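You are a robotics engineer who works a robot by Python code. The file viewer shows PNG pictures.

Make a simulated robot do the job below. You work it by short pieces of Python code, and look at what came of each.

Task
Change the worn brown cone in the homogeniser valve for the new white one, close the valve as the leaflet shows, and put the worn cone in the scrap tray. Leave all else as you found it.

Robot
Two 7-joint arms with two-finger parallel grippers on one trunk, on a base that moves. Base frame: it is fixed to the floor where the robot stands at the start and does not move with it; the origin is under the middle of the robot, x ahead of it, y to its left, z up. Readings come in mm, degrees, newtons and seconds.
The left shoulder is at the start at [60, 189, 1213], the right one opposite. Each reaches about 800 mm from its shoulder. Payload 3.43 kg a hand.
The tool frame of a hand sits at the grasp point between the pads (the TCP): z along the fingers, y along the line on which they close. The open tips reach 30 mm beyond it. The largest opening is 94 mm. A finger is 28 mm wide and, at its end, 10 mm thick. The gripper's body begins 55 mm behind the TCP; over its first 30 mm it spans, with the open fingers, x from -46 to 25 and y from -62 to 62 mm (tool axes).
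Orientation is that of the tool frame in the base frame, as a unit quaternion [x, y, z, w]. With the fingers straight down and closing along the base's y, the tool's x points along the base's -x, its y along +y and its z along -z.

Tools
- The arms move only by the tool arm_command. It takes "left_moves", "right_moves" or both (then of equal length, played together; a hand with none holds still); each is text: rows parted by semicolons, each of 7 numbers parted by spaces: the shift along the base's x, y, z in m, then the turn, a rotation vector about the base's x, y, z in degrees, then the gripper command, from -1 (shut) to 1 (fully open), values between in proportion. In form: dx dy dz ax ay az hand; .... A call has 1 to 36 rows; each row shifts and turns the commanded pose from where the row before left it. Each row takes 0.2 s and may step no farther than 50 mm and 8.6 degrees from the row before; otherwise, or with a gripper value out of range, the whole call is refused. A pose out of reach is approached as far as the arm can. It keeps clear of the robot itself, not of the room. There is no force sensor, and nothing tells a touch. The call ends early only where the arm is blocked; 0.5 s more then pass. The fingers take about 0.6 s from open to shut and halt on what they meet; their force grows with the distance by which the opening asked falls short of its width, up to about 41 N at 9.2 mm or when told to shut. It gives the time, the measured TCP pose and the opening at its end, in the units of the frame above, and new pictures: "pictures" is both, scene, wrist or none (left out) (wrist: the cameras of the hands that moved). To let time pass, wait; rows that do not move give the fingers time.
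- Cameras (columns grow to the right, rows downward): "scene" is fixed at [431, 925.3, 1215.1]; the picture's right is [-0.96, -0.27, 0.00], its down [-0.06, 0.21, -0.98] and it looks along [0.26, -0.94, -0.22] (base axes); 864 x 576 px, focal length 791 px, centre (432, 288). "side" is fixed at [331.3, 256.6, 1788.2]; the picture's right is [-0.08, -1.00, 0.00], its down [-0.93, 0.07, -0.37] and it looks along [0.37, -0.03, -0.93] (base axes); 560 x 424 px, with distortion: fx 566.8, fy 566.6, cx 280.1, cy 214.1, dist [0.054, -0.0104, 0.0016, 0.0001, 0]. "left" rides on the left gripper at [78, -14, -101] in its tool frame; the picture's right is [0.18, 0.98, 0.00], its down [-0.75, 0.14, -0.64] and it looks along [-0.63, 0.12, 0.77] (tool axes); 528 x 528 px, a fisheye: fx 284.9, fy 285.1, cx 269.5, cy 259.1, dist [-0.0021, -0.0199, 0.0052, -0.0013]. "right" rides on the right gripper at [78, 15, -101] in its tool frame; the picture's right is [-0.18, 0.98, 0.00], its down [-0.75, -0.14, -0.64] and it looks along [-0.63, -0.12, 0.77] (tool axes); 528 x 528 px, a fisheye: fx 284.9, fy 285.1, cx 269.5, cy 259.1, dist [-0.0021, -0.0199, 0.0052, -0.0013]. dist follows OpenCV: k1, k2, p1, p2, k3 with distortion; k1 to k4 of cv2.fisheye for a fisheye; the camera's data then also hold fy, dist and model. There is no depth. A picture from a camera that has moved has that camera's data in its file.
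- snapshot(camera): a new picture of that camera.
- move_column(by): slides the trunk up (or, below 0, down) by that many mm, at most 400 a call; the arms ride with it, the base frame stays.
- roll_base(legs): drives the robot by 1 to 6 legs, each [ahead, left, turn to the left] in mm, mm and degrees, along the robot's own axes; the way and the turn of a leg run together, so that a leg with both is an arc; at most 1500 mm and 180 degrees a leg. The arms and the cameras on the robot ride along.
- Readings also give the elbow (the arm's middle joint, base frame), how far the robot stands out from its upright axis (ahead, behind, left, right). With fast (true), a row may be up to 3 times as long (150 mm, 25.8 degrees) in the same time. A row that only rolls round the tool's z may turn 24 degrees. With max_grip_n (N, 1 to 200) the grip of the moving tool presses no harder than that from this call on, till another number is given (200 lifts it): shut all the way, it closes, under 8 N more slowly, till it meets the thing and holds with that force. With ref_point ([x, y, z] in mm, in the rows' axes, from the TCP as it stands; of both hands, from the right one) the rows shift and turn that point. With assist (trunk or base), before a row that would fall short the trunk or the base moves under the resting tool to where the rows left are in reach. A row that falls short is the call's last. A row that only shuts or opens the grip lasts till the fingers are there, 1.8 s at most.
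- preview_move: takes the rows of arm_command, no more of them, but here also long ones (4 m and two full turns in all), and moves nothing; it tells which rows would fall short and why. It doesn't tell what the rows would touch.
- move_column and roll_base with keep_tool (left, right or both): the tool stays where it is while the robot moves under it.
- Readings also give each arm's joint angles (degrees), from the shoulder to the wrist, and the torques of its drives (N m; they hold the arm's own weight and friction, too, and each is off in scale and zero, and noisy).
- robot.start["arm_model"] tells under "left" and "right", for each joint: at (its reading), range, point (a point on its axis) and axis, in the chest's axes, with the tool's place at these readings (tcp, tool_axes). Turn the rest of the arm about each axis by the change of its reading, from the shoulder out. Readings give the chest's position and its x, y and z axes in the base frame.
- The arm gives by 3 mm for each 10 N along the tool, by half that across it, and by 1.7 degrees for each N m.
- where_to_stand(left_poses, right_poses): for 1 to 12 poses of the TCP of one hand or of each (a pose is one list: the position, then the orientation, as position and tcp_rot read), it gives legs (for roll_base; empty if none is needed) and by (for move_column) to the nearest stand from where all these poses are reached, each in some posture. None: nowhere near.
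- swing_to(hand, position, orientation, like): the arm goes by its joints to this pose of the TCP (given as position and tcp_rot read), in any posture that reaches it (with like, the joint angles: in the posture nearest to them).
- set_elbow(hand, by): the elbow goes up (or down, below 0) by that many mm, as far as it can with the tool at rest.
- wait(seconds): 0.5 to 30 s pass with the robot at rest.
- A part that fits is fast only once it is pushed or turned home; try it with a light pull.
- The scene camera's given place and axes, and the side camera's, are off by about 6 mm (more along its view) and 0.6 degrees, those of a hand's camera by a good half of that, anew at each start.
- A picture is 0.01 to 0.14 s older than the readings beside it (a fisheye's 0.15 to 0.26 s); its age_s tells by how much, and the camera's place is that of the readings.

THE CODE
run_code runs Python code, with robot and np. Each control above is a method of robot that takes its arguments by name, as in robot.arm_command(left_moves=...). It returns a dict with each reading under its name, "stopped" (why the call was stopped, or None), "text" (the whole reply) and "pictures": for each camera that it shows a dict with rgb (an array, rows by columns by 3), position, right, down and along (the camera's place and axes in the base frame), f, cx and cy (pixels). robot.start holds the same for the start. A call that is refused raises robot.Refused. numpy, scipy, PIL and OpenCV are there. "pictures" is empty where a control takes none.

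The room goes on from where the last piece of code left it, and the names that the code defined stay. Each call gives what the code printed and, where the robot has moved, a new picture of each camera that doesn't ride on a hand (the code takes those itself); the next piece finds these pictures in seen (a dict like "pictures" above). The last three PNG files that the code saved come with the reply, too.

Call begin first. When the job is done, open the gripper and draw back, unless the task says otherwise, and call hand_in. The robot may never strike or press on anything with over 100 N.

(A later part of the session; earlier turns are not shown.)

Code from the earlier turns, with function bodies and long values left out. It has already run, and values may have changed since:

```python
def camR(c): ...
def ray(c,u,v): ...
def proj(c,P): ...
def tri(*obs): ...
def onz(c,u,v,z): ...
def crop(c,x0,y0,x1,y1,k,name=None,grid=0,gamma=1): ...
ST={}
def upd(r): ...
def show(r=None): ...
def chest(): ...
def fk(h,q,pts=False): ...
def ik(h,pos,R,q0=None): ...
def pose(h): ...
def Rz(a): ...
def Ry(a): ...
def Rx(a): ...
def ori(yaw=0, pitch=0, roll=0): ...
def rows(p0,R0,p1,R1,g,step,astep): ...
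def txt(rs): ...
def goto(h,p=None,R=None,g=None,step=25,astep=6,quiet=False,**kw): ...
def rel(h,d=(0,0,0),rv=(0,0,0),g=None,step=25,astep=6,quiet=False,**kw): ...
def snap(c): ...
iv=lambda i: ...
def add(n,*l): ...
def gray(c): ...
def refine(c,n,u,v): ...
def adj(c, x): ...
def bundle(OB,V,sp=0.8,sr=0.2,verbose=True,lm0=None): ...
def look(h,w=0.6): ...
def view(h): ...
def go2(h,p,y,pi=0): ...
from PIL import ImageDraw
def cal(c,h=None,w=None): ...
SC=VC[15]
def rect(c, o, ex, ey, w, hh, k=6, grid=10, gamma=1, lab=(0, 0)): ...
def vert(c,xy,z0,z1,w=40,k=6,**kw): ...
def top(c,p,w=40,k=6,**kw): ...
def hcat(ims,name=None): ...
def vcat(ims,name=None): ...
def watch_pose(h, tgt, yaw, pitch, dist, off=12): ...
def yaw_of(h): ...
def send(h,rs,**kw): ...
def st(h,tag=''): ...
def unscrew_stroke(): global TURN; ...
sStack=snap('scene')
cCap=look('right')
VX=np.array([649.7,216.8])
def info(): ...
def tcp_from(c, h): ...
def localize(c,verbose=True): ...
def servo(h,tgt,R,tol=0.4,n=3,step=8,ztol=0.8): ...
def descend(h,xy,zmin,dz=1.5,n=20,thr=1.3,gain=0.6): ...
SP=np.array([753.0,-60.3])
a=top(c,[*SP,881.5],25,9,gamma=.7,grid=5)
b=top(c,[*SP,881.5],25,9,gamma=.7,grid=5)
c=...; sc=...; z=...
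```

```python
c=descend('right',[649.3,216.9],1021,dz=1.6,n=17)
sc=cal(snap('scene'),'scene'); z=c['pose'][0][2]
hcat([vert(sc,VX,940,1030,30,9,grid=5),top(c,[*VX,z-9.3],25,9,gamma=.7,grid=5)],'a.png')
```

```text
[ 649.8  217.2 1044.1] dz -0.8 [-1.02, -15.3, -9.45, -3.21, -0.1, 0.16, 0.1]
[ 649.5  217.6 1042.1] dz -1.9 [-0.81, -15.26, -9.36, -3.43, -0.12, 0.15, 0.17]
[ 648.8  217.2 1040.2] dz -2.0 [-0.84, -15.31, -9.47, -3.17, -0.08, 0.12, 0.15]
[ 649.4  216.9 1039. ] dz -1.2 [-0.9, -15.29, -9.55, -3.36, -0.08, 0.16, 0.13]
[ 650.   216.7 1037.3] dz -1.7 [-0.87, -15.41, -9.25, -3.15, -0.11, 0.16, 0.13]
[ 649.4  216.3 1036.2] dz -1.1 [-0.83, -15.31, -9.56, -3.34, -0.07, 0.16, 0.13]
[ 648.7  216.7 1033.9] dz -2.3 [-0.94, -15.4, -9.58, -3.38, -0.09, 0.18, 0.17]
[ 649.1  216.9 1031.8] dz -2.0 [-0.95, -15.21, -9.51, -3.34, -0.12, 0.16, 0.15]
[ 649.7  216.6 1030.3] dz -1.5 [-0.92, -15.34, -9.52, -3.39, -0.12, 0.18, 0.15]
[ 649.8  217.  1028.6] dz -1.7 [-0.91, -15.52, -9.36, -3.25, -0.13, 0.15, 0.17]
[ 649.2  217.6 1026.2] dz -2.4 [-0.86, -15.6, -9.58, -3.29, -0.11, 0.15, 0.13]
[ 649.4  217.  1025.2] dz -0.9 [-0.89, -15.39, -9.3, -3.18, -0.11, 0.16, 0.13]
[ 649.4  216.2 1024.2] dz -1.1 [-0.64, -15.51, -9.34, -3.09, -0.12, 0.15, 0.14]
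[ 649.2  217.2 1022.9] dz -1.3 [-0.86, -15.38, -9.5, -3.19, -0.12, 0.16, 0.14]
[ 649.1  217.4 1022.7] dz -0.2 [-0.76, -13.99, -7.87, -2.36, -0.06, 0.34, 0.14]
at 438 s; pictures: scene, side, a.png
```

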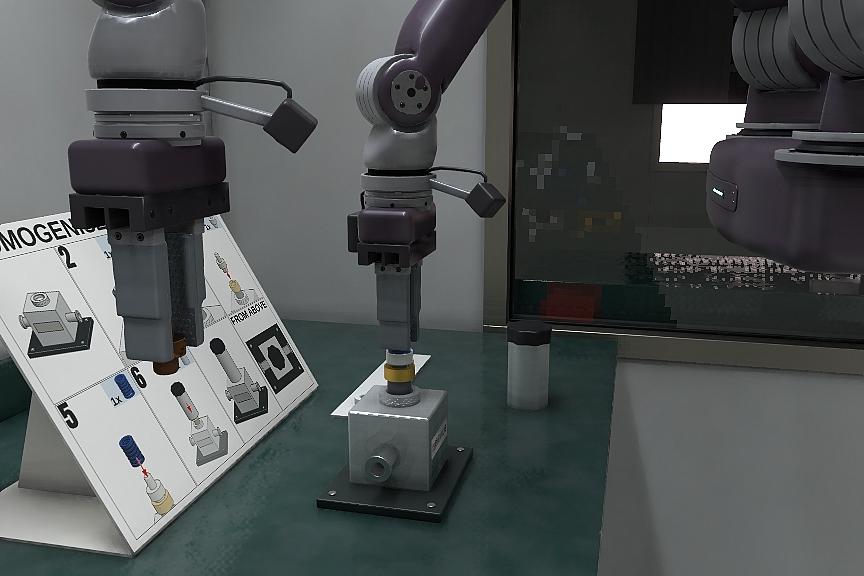

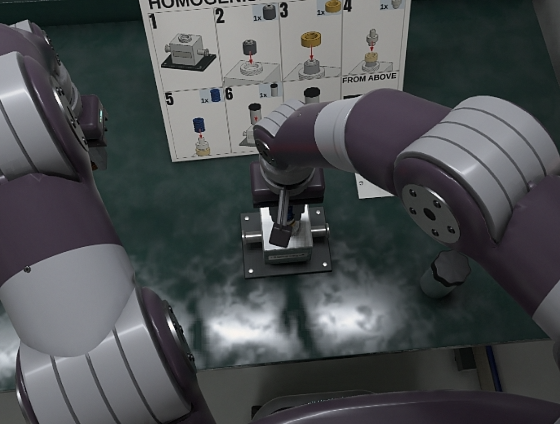

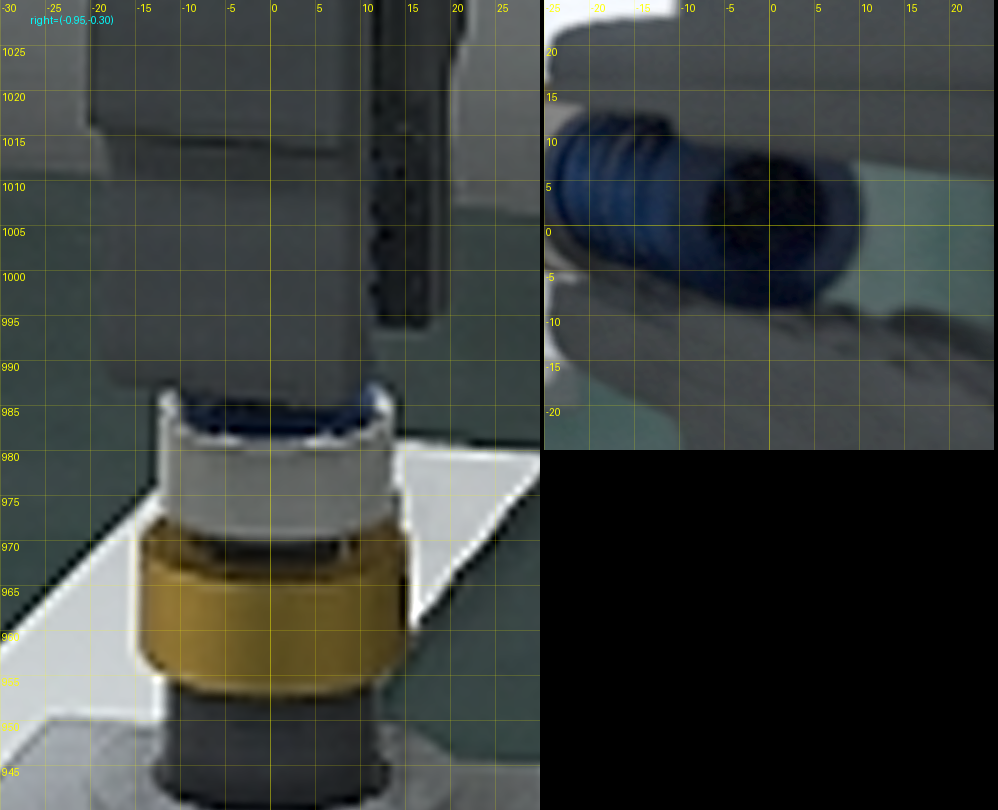

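```python
rel('right',(0.2,-0.7,0.9),step=1,quiet=True); c=localize(look('right'))
rel('right',g=-0.3,quiet=True); rel('right',g=0.05,quiet=True)
rel('right',(0,0,50),step=6,quiet=True); c=localize(look('right')); sc=cal(snap('scene'),'scene'); sStack2=sc
hcat([vert(cal(sStack,'scene'),VX,930,1020,25,10,grid=5),vert(sc,VX,930,1020,25,10,grid=5),top(c,[*VX,1013.3],25,10,gamma=.7,grid=5)],'a.png')
goto('right',[600,80,1090],ori(45),step=25,g=0.8,quiet=True)
goto('right',[558.3,-30.3,1010],ori(91),step=20)
c=localize(look('right')); sc=cal(snap('scene'),'scene'); CAP=np.array([558.3,-30.3])
hcat([top(c,[*CAP,951],40,7,gamma=.6),top(cal(cCap),[*CAP,951],40,7,gamma=.6),vert(sc,CAP,830,1000,50,5)],'b.png')
```

```text
read [ 648.8  217.3 1022.3] cam-data [ 649.8  218.5 1023.4] located [ 649.3  217.2 1022.6] tilt [ 0.07 -0.08]
read [ 649.3  216.  1071.7] cam-data [ 648.5  216.7 1071.4] located [ 648.3  215.7 1071.9] tilt [-0.05 -0.22]
right at [ 557.9  -29.  1011.9] err [-0.4  1.3  1.9] rot err [ 0.16  0.16 -0.11] gap 84.5 j [-5.8, 16.0, 48.6, 105.8, 1.5, 9.8, -86.5]
read [ 558.1  -28.9 1012.1] cam-data [ 558.4  -28.1 1011.8] located [ 558.8  -28.4 1011.7] tilt [-0.16  0.16]
at 448 s; pictures: scene, side, a.png, b.png
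```

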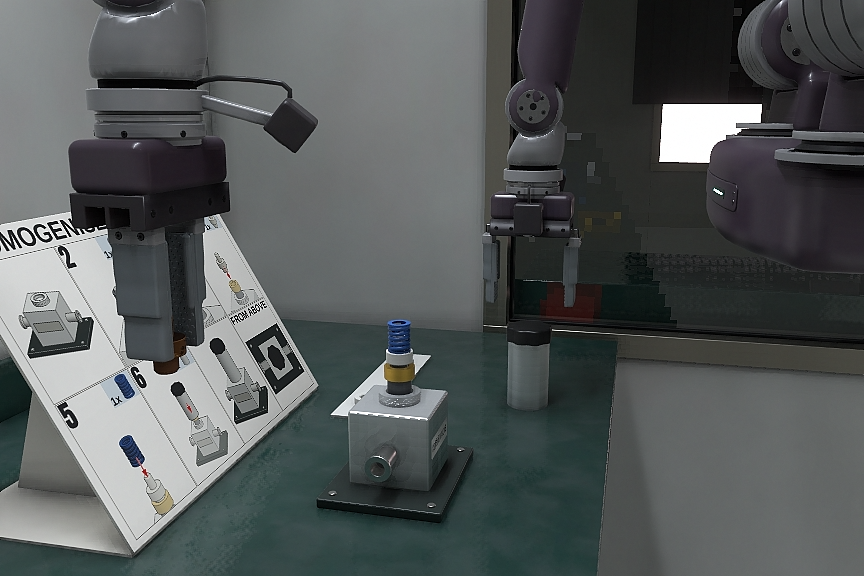

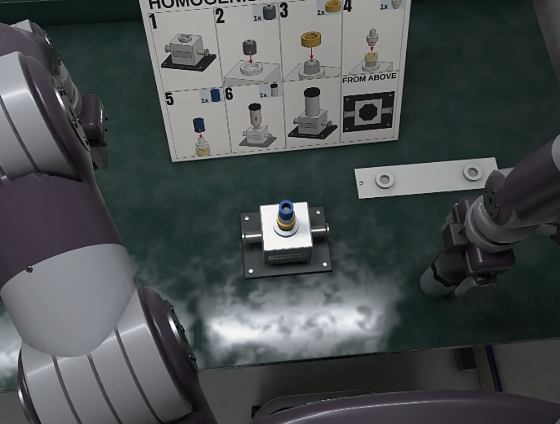

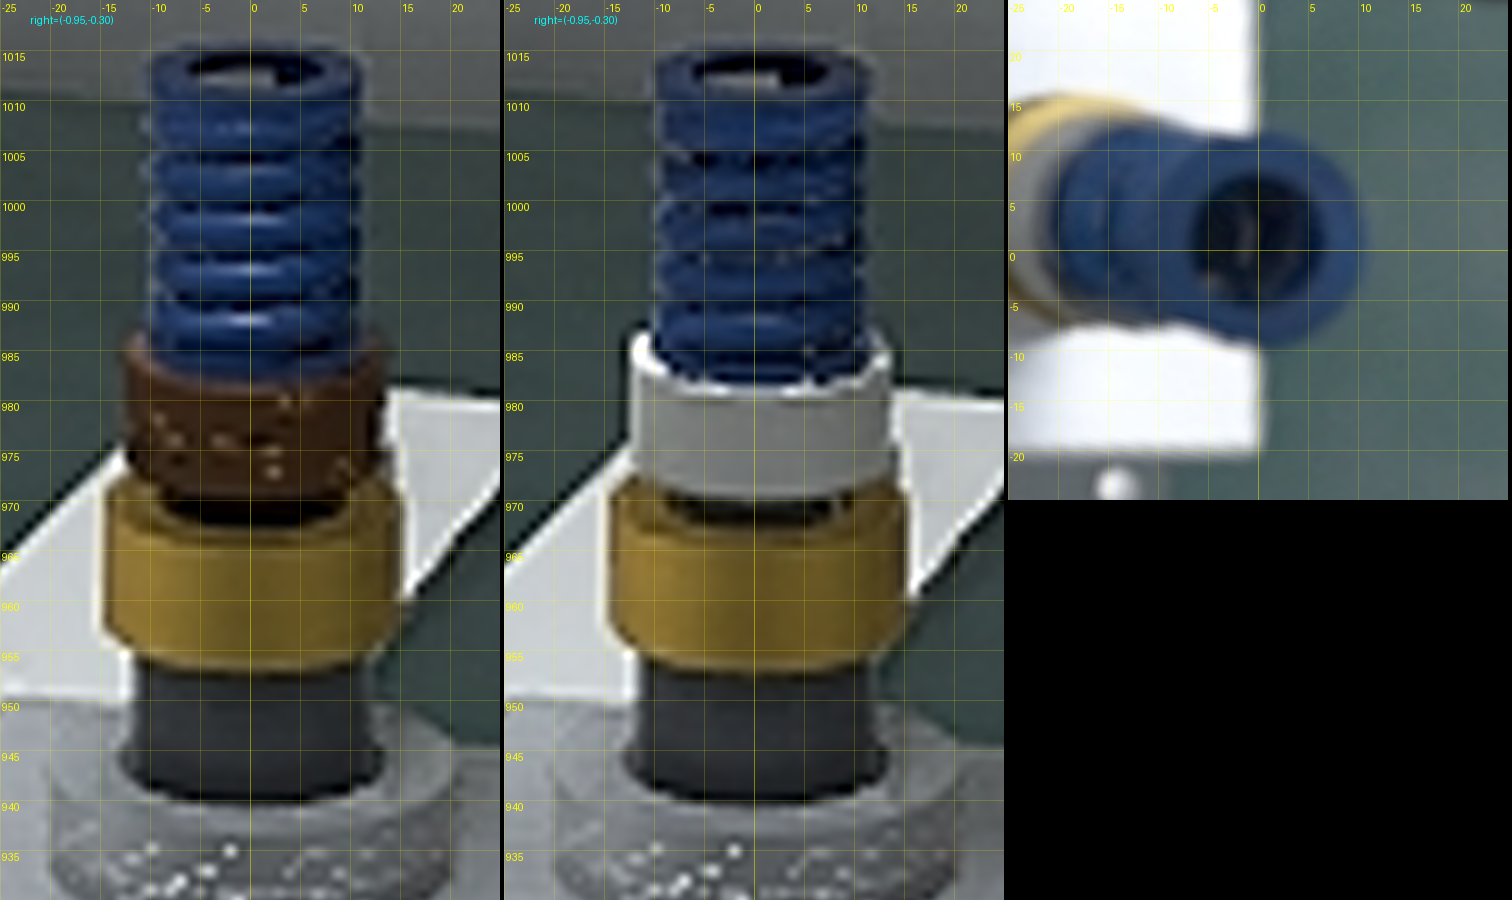

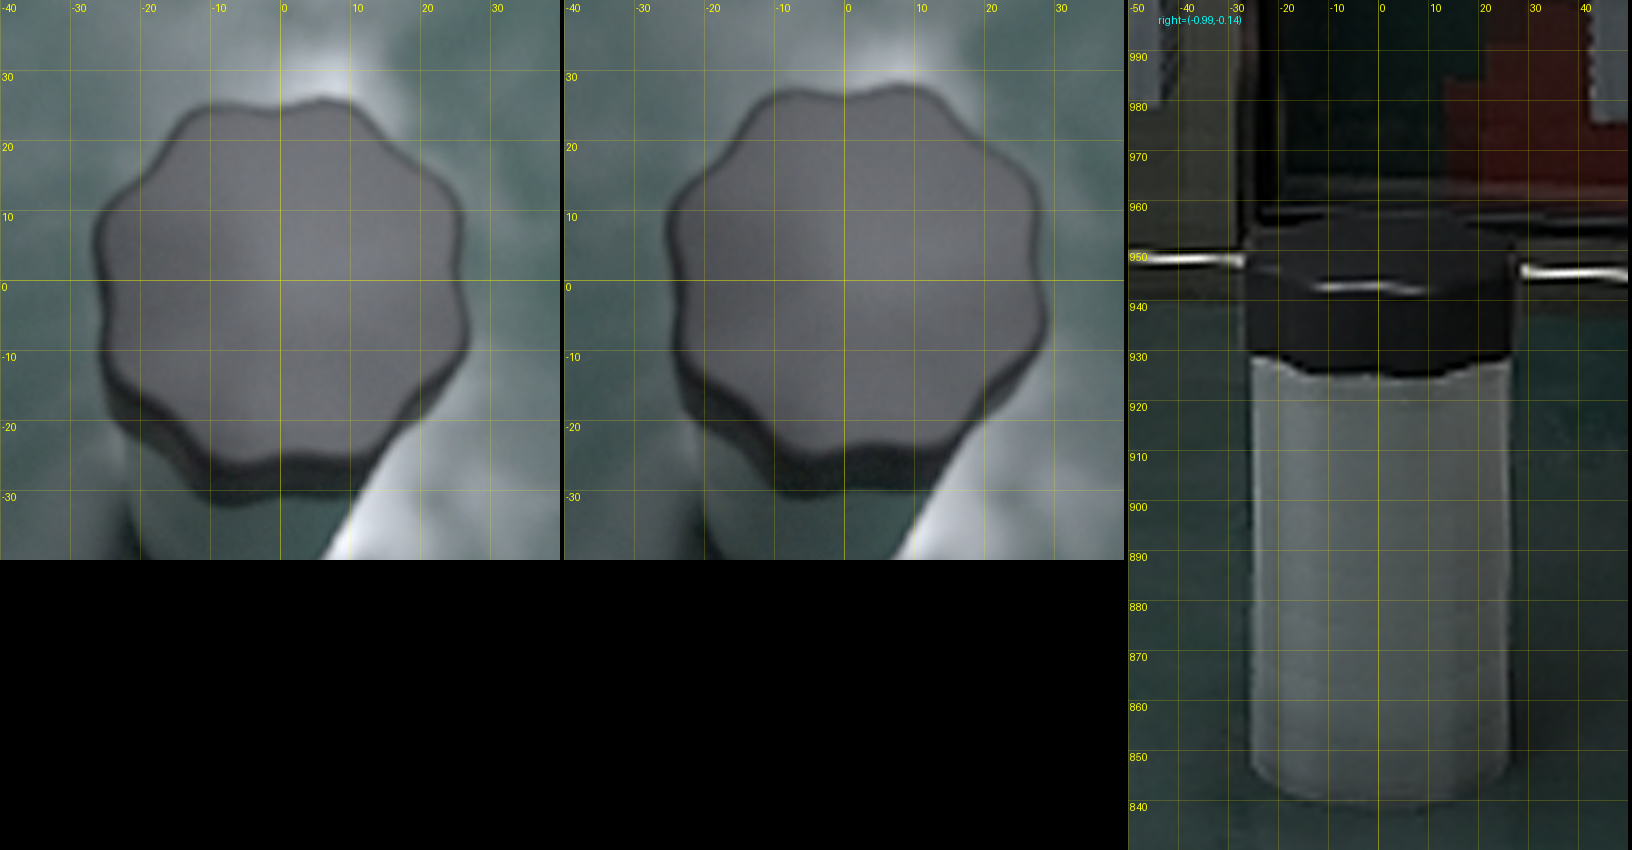

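```python
CAP=np.array([558.2,-30.4])
c=servo('right',[*CAP,945],ori(93),n=3,step=8)
a=top(c,[*CAP,951],45,6,gamma=.6)
rel('right',g=-1,max_grip_n=200,quiet=True); st('right','shut'); c=localize(look('right')); b=top(c,[*CAP,951],45,6,gamma=.6)
hcat([a,b],'b.png')
if 52<ST['right_finger_gap']<59:
    rel('right',(0,0,20),step=4,quiet=True)
    goto('right',[*CAP,1135],ori(93),step=15,quiet=True)
    goto('right',[590,80,1140],ori(136),step=15,astep=5,quiet=True)
    goto('right',[*VX,1140],ori(183),step=12,astep=5)
    c=servo('right',[*VX,1118],ori(183),n=2,step=5); sc=cal(snap('scene'),'scene')
    hcat([vert(sc,VX,920,1130,40,5,grid=10),crop(c,130,20,430,330,3,gamma=.7)],'a.png')
```

```text
read [ 558.1  -28.9 1012.1] cam-data [ 558.4  -28.1 1011.9] located [ 558.8  -28.4 1011.7] tilt [-0.16  0.15]
read [558.6 -31.4 943.5] cam-data [557.6 -29.2 944. ] located [556.8 -30.6 945.3] tilt [ 0.06 -0.04]
read [559.8 -29.8 942.4] cam-data [560.7 -29.3 943.7] located [559.9 -29.9 943.2] tilt [ 0.09 -0.05]
read [557.7 -30.8 944.5] cam-data [557.4 -28.8 945.3] located [557.4 -29.4 945.2] tilt [ 0.12 -0.12]
shut [557.8 -29.5 945.1] yaw 93.1 tilt [-0.16 -0.  ] gap 57.1 dev [-1.3  1.9 -2.2  0.1  0.3  0.3] tq [-1.02, -10.0, -7.0, -0.69, -0.07, 0.37, 0.12]
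read [557.8 -29.4 945.1] cam-data [557.9 -28.7 944.3] located [557.5 -29.8 945.2] tilt [-0.   -0.17]
right at [ 650.3  217.5 1138.5] err [ 0.6  0.7 -1.5] rot err [-0.    0.11  0.21] gap 57.1 j [-36.3, 30.6, 24.9, 74.1, 0.2, 50.2, -147.0]
read [ 649.9  217.3 1138.6] cam-data [ 651.1  218.3 1137.4] located [ 650.1  217.8 1139. ] tilt [-0.13  0.11]
read [ 650.3  214.8 1118.5] cam-data [ 650.2  216.4 1117.6] located [ 649.8  215.6 1118.6] tilt [-0.06  0.17]
read [ 650.8  218.3 1117.1] cam-data [ 650.6  217.1 1117.3] located [ 650.4  217.3 1118.3] tilt [-0.23  0.15]
at 470 s; pictures: scene, side, b.png, a.png
```

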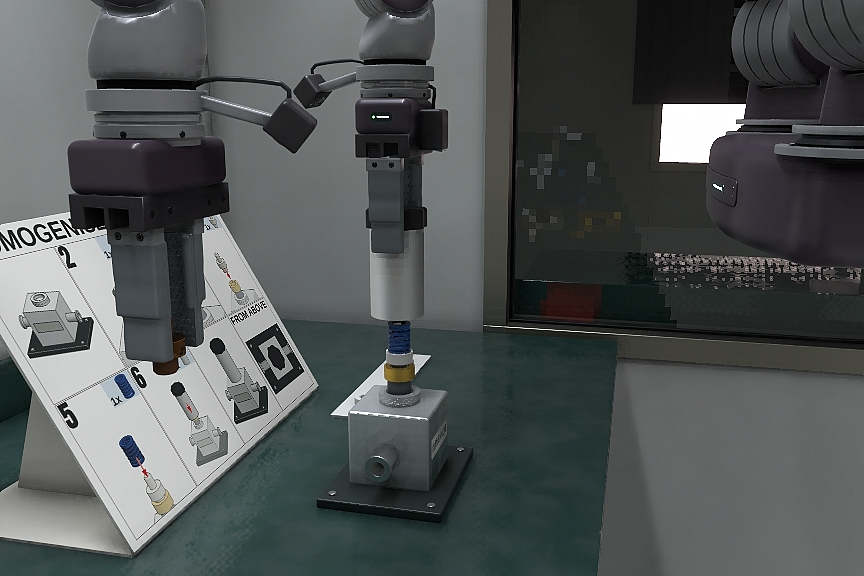

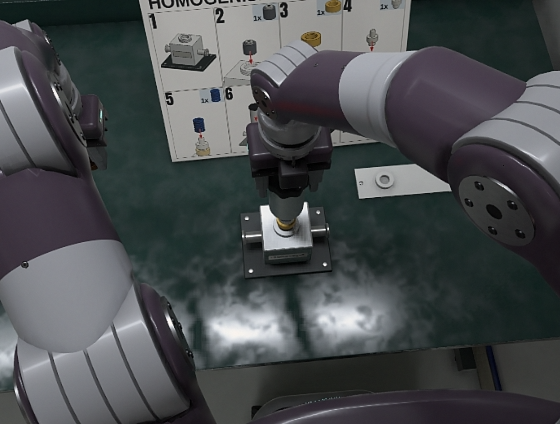

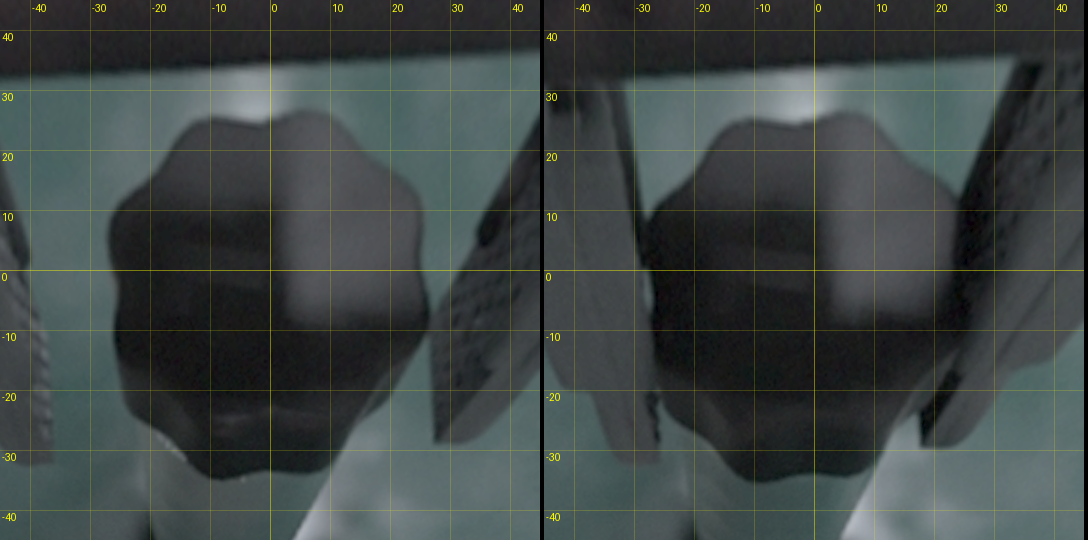

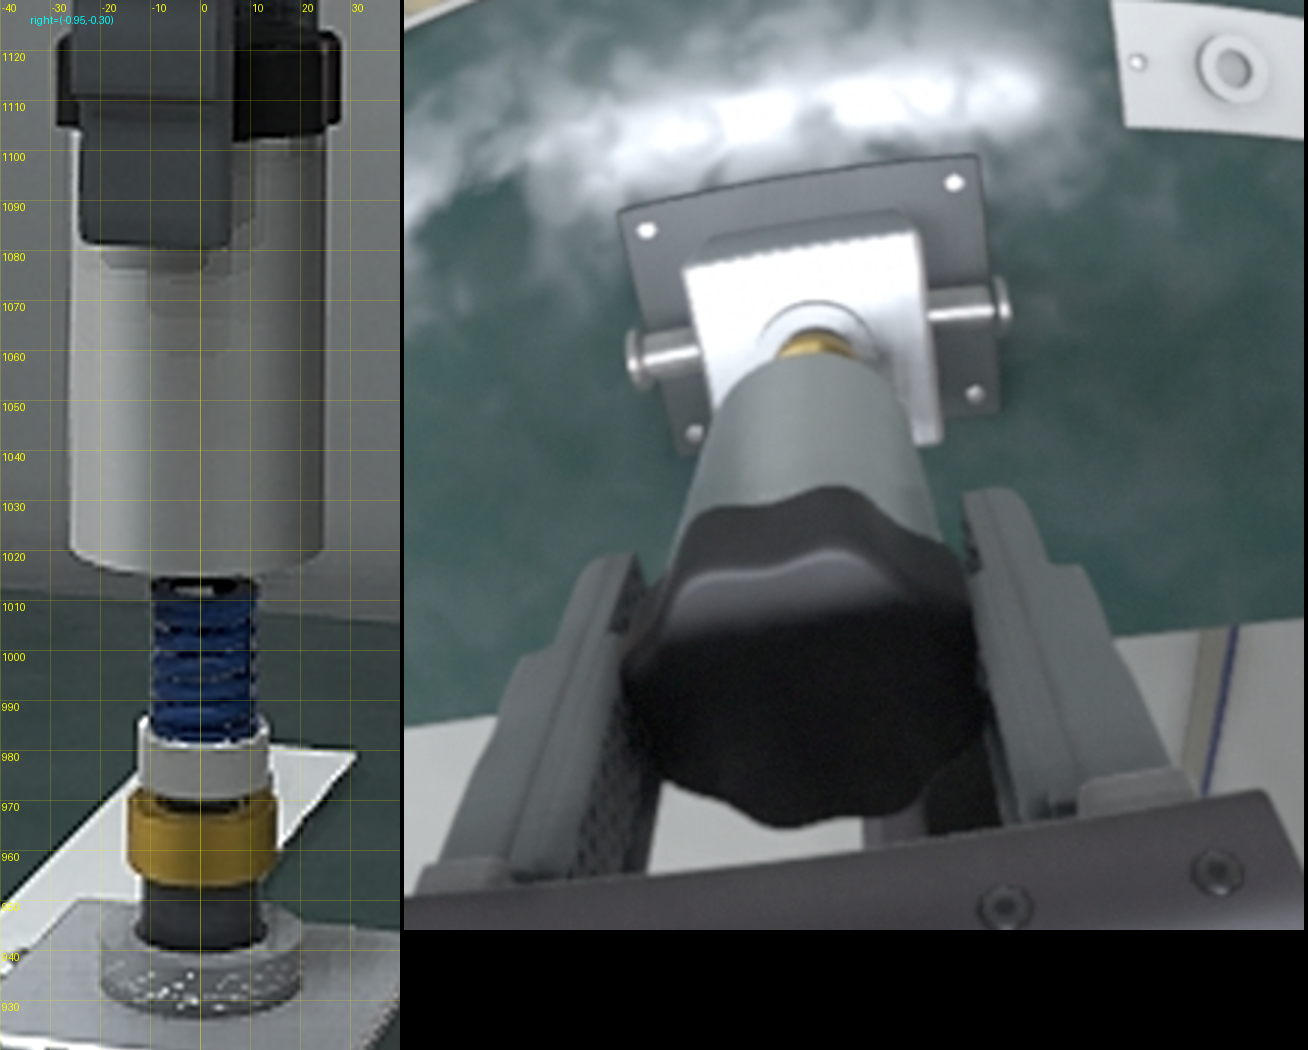

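```python
rel('right',(-0.7,-0.4,-30),step=3,quiet=True); c=localize(look('right')); print(ST['right_joint torques'])
c=servo('right',[*VX,1070],ori(183),n=1,step=3); print(ST['right_joint torques'])
c=servo('right',[*VX,1048],ori(183),n=2,step=2.5); print(ST['right_joint torques'])
sc=cal(snap('scene'),'scene'); z=c['pose'][0][2]
def ring(im,r,w,k,col='red',cx=0,cy=0):
    ImageDraw.Draw(im).ellipse([(w+cx-r)*k,(w-cy-r)*k,(w+cx+r)*k,(w-cy+r)*k],outline=col); return im
hcat([vert(sc,VX,920,1000,35,10,grid=5),ring(top(c,[*VX,z-96.5],35,10,gamma=.8,grid=5),25.4,35,10)],'a.png')
```

```text
read [ 649.4  217.1 1087.8] cam-data [ 649.9  218.5 1088.3] located [ 648.9  218.2 1089.1] tilt [0.17 0.05]
[-0.75, -16.94, -11.19, -4.47, -0.1, 0.11, 0.15]
read [ 649.4  217.1 1087.8] cam-data [ 650.   218.5 1088.3] located [ 648.9  218.2 1089.1] tilt [0.16 0.05]
read [ 649.5  216.  1069.1] cam-data [ 649.6  217.3 1069.5] located [ 649.6  216.6 1071. ] tilt [-0.02 -0.07]
[-0.9, -17.24, -11.1, -4.15, -0.16, 0.12, 0.13]
read [ 649.5  216.  1069.1] cam-data [ 649.6  217.3 1069.5] located [ 649.6  216.6 1071. ] tilt [-0.02 -0.07]
read [ 650.   216.2 1046.8] cam-data [ 649.6  217.  1045.9] located [ 649.1  216.8 1047. ] tilt [0.08 0.01]
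read [ 650.9  216.3 1047.5] cam-data [ 650.6  217.3 1047.1] located [ 649.9  217.  1047.8] tilt [ 0.06 -0.06]
[-0.73, -17.49, -11.14, -4.27, -0.13, 0.1, 0.14]
at 481 s; pictures: scene, side, a.png
```

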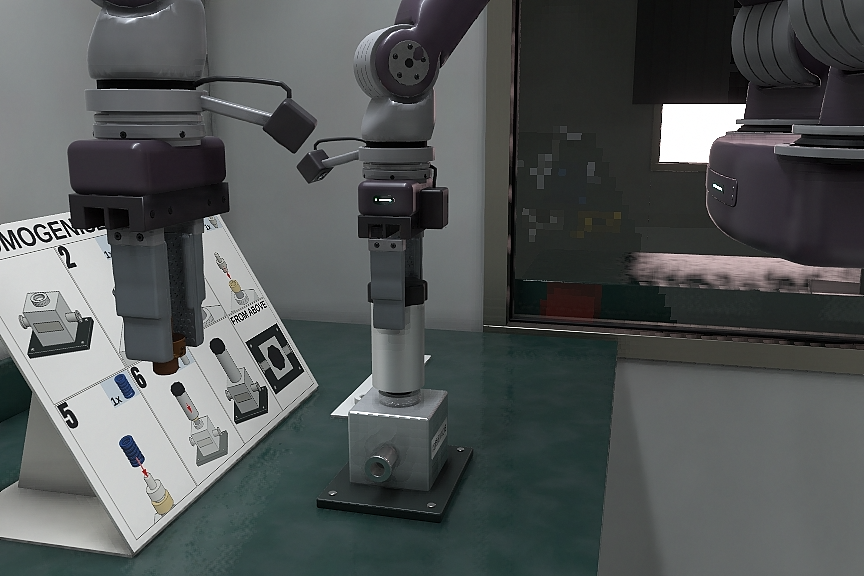

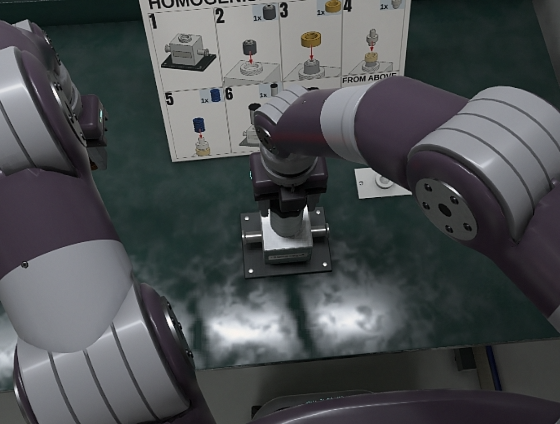

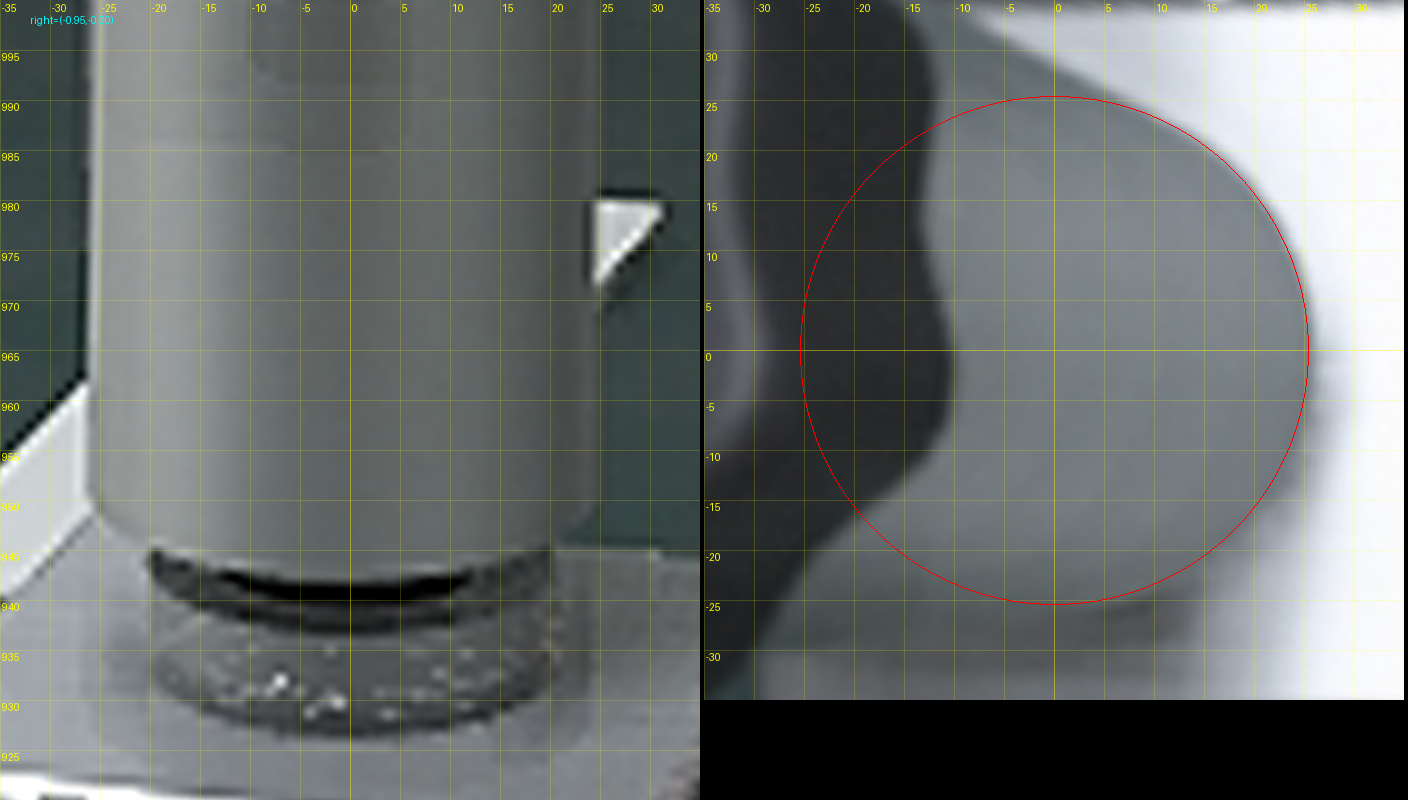

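```python
rel('right',(-0.9,-0.2,-1),step=1,quiet=True)
c=descend('right',[648.9,216.7],1032,dz=1.3,n=12,thr=2.2)
sc=cal(snap('scene'),'scene'); z=c['pose'][0][2]
hcat([vert(sc,VX,920,1060,40,6,grid=5),ring(top(c,[*VX,z-97.3],35,10,gamma=.8,grid=5),25.4,35,10)],'a.png')
```

```text
[ 648.7  216.2 1045.6] dz -1.7 [-0.83, -17.11, -10.99, -4.16, -0.13, 0.12, 0.16]
[ 648.6  216.7 1044.7] dz -0.9 [-0.79, -17.07, -10.96, -4.05, -0.09, 0.15, 0.13]
[ 649.1  216.1 1043.2] dz -1.5 [-0.83, -17.16, -11.07, -4.04, -0.16, 0.14, 0.13]
[ 648.7  217.2 1042. ] dz -1.2 [-1.19, -17.5, -10.95, -4.11, -0.12, 0.13, 0.13]
[ 649.3  216.8 1039.9] dz -2.1 [-1.05, -17.19, -10.84, -4.25, -0.13, 0.15, 0.12]
[ 649.6  217.4 1038.8] dz -1.1 [-0.94, -17.41, -10.97, -4.1, -0.12, 0.15, 0.13]
[ 649.3  217.3 1037.4] dz -1.4 [-0.94, -18.34, -10.66, -3.55, -0.13, 0.48, 0.15]
[ 649.3  217.2 1037.4] dz -0.0 [-1.21, -15.32, -8.83, -2.25, -0.02, 0.78, 0.24]
[ 649.2  217.2 1037.4] dz -0.0 [-0.09, -14.25, -7.98, -1.86, -0.24, 0.77, 0.08]
at 492 s; pictures: scene, side, a.png
```

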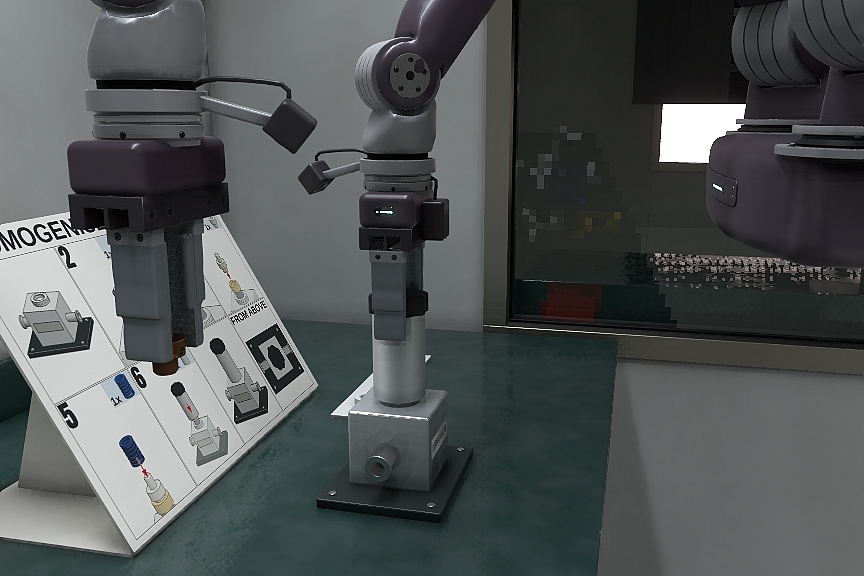

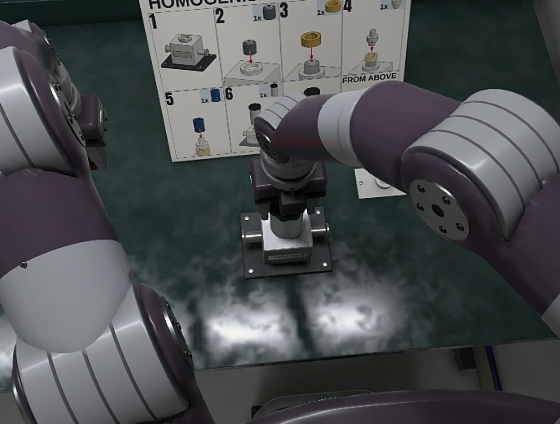

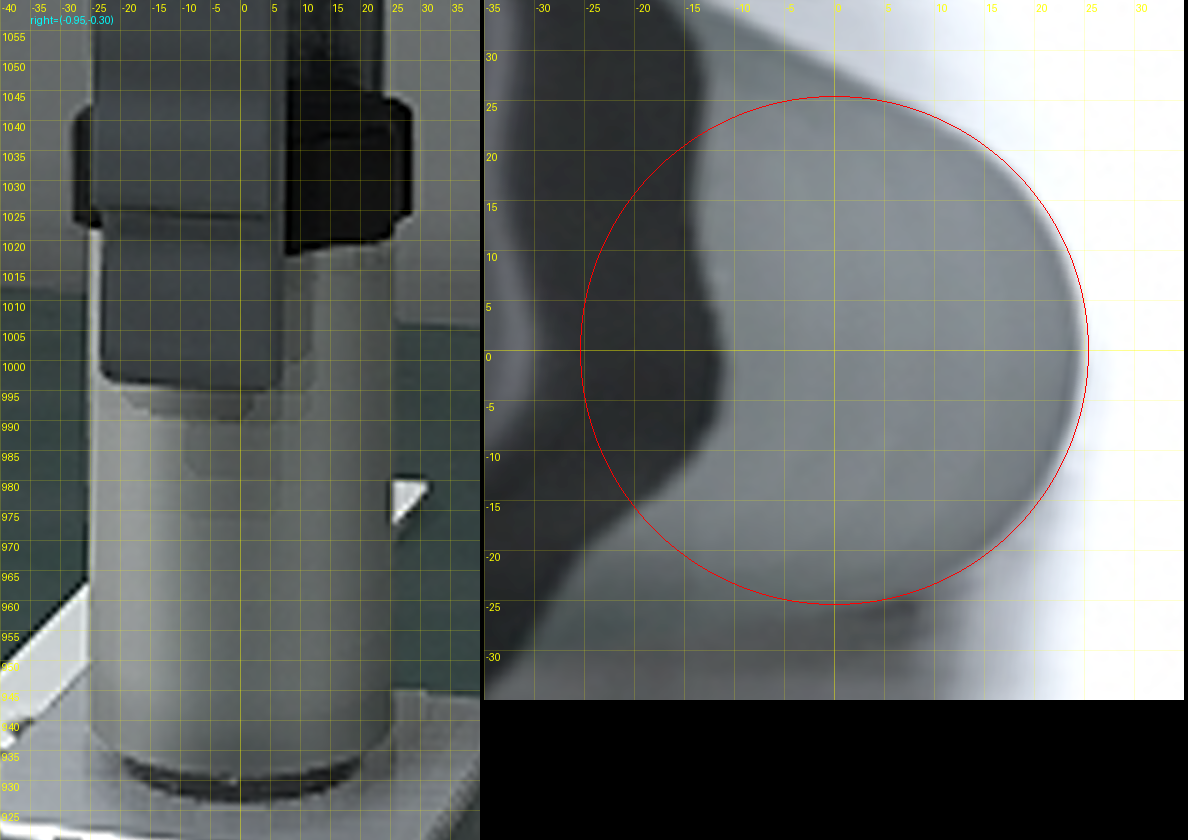

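```python
TIN=0
def cw(deg,astep=7.5):
    global TIN
    rel('right',(0,0,-1.5*deg/360),(0,0,-deg),astep=astep,quiet=True); TIN+=deg
    c=localize(look('right',0.5),False); print('in',TIN,c['pose'][0].round(1),'yaw %.1f'%yaw_of('right'),'gap',ST['right_finger_gap'],ST['right_joint torques']); return c
for i in range(6):
    c=cw(45)
    if abs(ST['right_joint torques'][6]-0.13)>0.5: break
rel('right',(0,0,5),step=1,quiet=True); c=localize(look('right')); print(ST['right_joint torques'])
rel('right',(0,0,-3),step=1,quiet=True); c=localize(look('right')); print(ST['right_joint torques'])
sc=cal(snap('scene'),'scene'); vert(sc,VX,910,1060,42,6).save('a.png')
```

```text
in 45 [ 649.6  217.1 1037.3] yaw 138.2 gap 57.1 [-0.49, -13.85, -7.66, -1.27, -0.25, 1.5, 0.2]
in 90 [ 649.9  217.4 1036.8] yaw 93.2 gap 57.1 [-0.06, -14.16, -7.91, -1.83, -0.32, 0.9, 0.15]
in 135 [ 650.4  216.9 1035.6] yaw 48.2 gap 57.1 [-0.69, -14.11, -7.29, -1.17, -0.2, 1.28, 0.2]
in 180 [ 650.4  216.1 1036. ] yaw 3.0 gap 57.1 [-2.06, -13.95, -7.73, -1.62, 0.2, 1.09, 0.21]
in 225 [ 649.9  216.3 1036.1] yaw -41.7 gap 57.1 [-1.37, -14.95, -8.19, -1.78, 0.3, 1.28, 0.12]
in 270 [ 649.5  216.3 1036. ] yaw -87.0 gap 57.1 [-2.05, -14.34, -7.25, -1.3, 0.13, 0.95, 0.18]
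read [ 648.6  216.1 1035.7] cam-data [ 650.   217.3 1034.8] located [ 649.4  216.4 1036.1] tilt [-0.08 -0.14]
[-1.66, -20.34, -11.84, -3.22, 0.08, 1.92, 0.11]
read [ 648.6  216.1 1035.7] cam-data [ 650.1  217.3 1034.8] located [ 649.5  216.4 1036.2] tilt [-0.1  -0.14]
[-1.72, -16.98, -9.67, -2.32, 0.18, 1.54, 0.15]
at 508 s; pictures: scene, side, a.png
```

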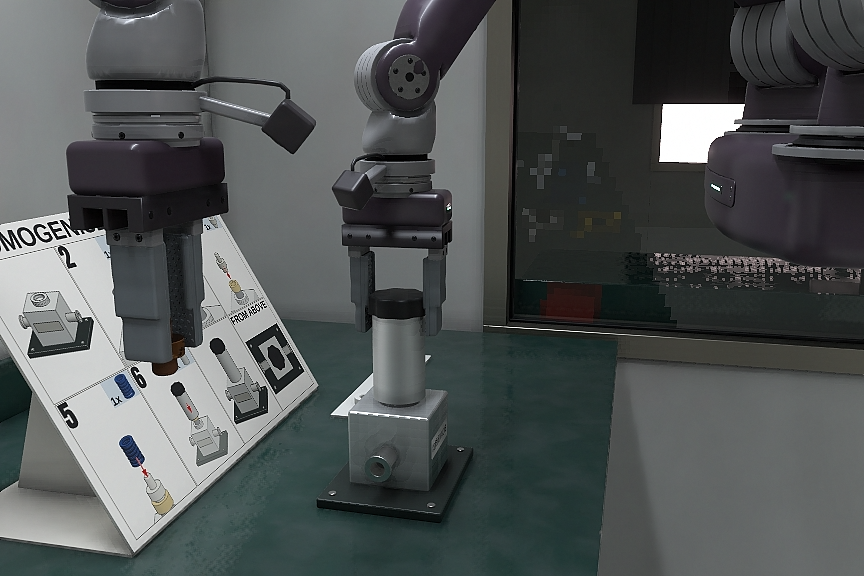

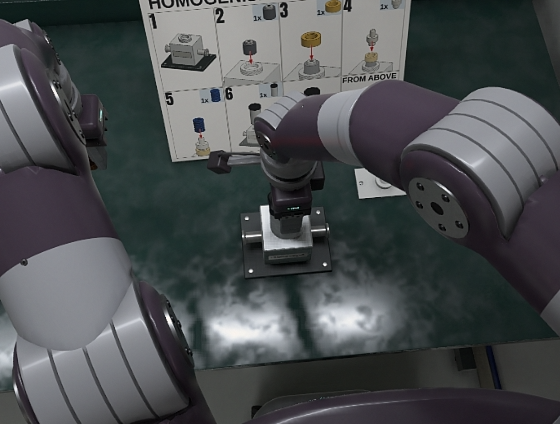

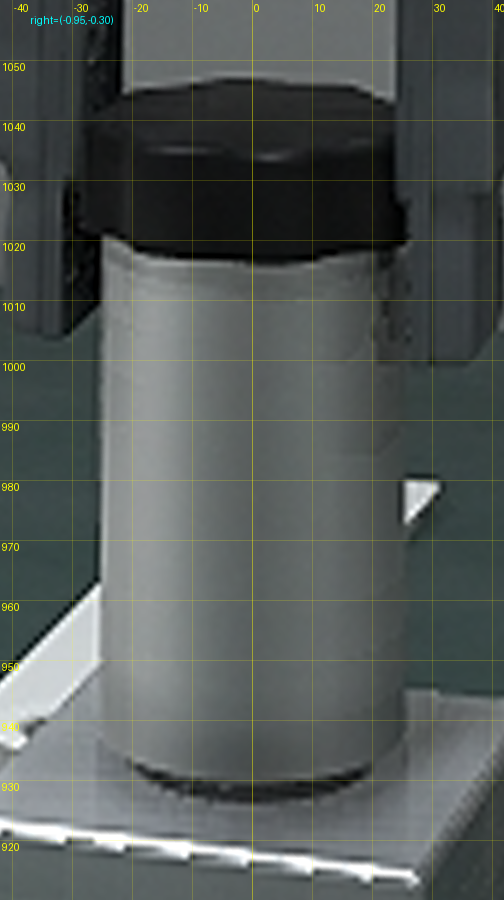

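```python
def regrip(zt,yaw=183):
    rel('right',g=0.6,quiet=True)
    y=yaw_of('right'); y=y if y>-150 else y+360
    d=yaw-y
    rel('right',(0,0,0),(0,0,d/2),astep=15,quiet=True);rel('right',(0,0,0),(0,0,d/2),astep=15,quiet=True)
    servo('right',[649.9,216.7,zt],ori(yaw),n=2,step=3)
    rel('right',g=-1,quiet=True); st('right','shut')
stop=False
for k in range(3):
    regrip(1030+ (1440-TIN)/360*1.5-1)
    rel('right',(0,0,-0.8),quiet=True)
    for i in range(6):
        c=cw(45)
        if abs(ST['right_joint torques'][6]-0.13)>0.4: stop=True; break
    if stop: break
sc=cal(snap('scene'),'scene'); hcat([vert(SC,VX,910,1060,42,6),vert(sc,VX,910,1060,42,6)],'a.png')
```

```text
read [ 648.   215.1 1035.9] cam-data [ 648.1  216.7 1035.5] located [ 647.5  216.  1036.6] tilt [ 0.01 -0.36]
read [ 650.7  215.1 1034.9] cam-data [ 652.3  217.4 1033.4] located [ 650.5  216.5 1034.3] tilt [-0.3   0.08]
read [ 650.4  215.1 1033.2] cam-data [ 650.   217.1 1032.9] located [ 649.2  216.9 1034. ] tilt [0.21 0.18]
shut [ 650.5  215.3 1033.3] yaw -177.0 tilt [0.23 0.12] gap 57.3 dev [-1.5 -0.5  0.1 -0.2  0.2 -0.1] tq [-0.26, -15.53, -9.73, -3.64, -0.26, -0.09, 0.06]
in 315 [ 649.4  216.9 1033.8] yaw 138.3 gap 57.3 [-1.05, -13.44, -7.82, -2.0, -0.13, 0.59, 0.13]
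in 360 [ 649.7  217.4 1033.5] yaw 93.1 gap 57.3 [0.56, -13.27, -7.29, -1.62, -0.53, 0.84, 0.16]
in 405 [ 650.2  216.9 1032.1] yaw 48.2 gap 57.3 [-0.37, -13.96, -8.36, -2.86, -0.18, 0.17, 0.14]
in 450 [ 650.6  216.1 1032.8] yaw 3.0 gap 57.3 [-0.77, -14.62, -8.24, -2.17, -0.06, 0.83, 0.15]
in 495 [ 650.   216.4 1033. ] yaw -42.1 gap 57.3 [-0.91, -14.3, -8.17, -1.96, -0.22, 0.79, 0.21]
in 540 [ 649.3  216.1 1031.9] yaw -86.8 gap 57.3 [-1.12, -14.7, -8.39, -2.24, -0.19, 0.68, 0.13]
read [ 650.3  216.4 1030.7] cam-data [ 650.7  217.3 1032.5] located [ 649.5  217.  1032.9] tilt [ 0.17 -0.2 ]
read [ 651.4  215.  1032.5] cam-data [ 652.   217.1 1032. ] located [ 650.3  216.3 1033.1] tilt [-0.08  0.3 ]
read [ 650.   216.  1031.6] cam-data [ 649.7  217.7 1031.2] located [ 649.1  217.1 1032.5] tilt [0.06 0.27]
shut [ 650.   216.4 1031.7] yaw -176.8 tilt [ 0.35 -0.22] gap 57.3 dev [-2.   0.5  0.8 -0.4 -0.  -0. ] tq [0.06, -15.6, -9.78, -3.65, -0.19, 0.07, 0.1]
in 585 [ 649.7  217.2 1033. ] yaw 138.5 gap 57.3 [-1.14, -13.93, -7.57, -1.9, -0.15, 0.39, 0.19]
in 630 [ 649.9  217.4 1032.3] yaw 93.1 gap 57.3 [-0.92, -13.8, -7.5, -1.8, -0.18, 0.45, 0.17]
in 675 [ 650.5  217.  1031.1] yaw 48.0 gap 57.3 [-1.35, -14.74, -8.51, -2.37, -0.17, 0.75, 0.11]
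in 720 [ 650.8  216.3 1031.3] yaw 3.0 gap 57.3 [-1.43, -14.61, -8.42, -2.28, -0.02, 0.75, 0.05]
in 765 [ 650.5  216.  1031.7] yaw -41.8 gap 57.3 [-2.47, -14.59, -8.35, -2.23, 0.49, 1.02, 0.12]
in 810 [ 649.3  216.3 1031.5] yaw -86.9 gap 57.3 [-2.24, -14.77, -8.88, -2.98, 0.34, 0.51, 0.2]
read [ 649.8  216.9 1032. ] cam-data [ 649.4  217.9 1032.1] located [ 649.6  217.5 1032.3] tilt [ 0.16 -0.2 ]
read [ 651.5  215.2 1030.6] cam-data [ 651.3  214.6 1028.8] located [ 650.   215.5 1030.9] tilt [0.09 0.37]
read [ 650.7  215.8 1032. ] cam-data [ 651.   217.3 1032.2] located [ 650.   217.1 1032.4] tilt [-0.08  0.18]
shut [ 650.3  217.2 1032.4] yaw -176.4 tilt [ 0.01 -0.46] gap 57.4 dev [-1.9  0.9  3.4 -0.5  0.1  0.3] tq [-0.17, -15.22, -9.9, -3.75, -0.27, 0.02, 0.15]
in 855 [ 649.7  217.4 1031.7] yaw 138.2 gap 57.4 [-0.42, -14.54, -8.4, -2.87, -0.36, -0.07, 0.15]
in 900 [ 649.9  217.3 1032.1] yaw 93.3 gap 57.4 [-0.23, -14.04, -8.56, -2.8, -0.3, -0.02, 0.16]
in 945 [ 650.6  217.1 1030.2] yaw 48.4 gap 57.4 [-2.15, -13.61, -7.94, -2.42, 0.36, 0.39, 0.18]
in 990 [ 650.6  216.2 1030.9] yaw 3.2 gap 57.4 [-2.65, -14.93, -8.55, -2.68, 0.26, 0.44, 0.14]
in 1035 [ 650.2  216.3 1031.1] yaw -41.7 gap 57.4 [-2.27, -14.53, -8.81, -2.97, 0.42, 0.62, 0.09]
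in 1080 [ 649.3  216.1 1031. ] yaw -86.7 gap 57.4 [-1.63, -14.86, -9.46, -3.63, 0.28, 0.04, 0.16]
at 577 s; pictures: scene, side, a.png
```

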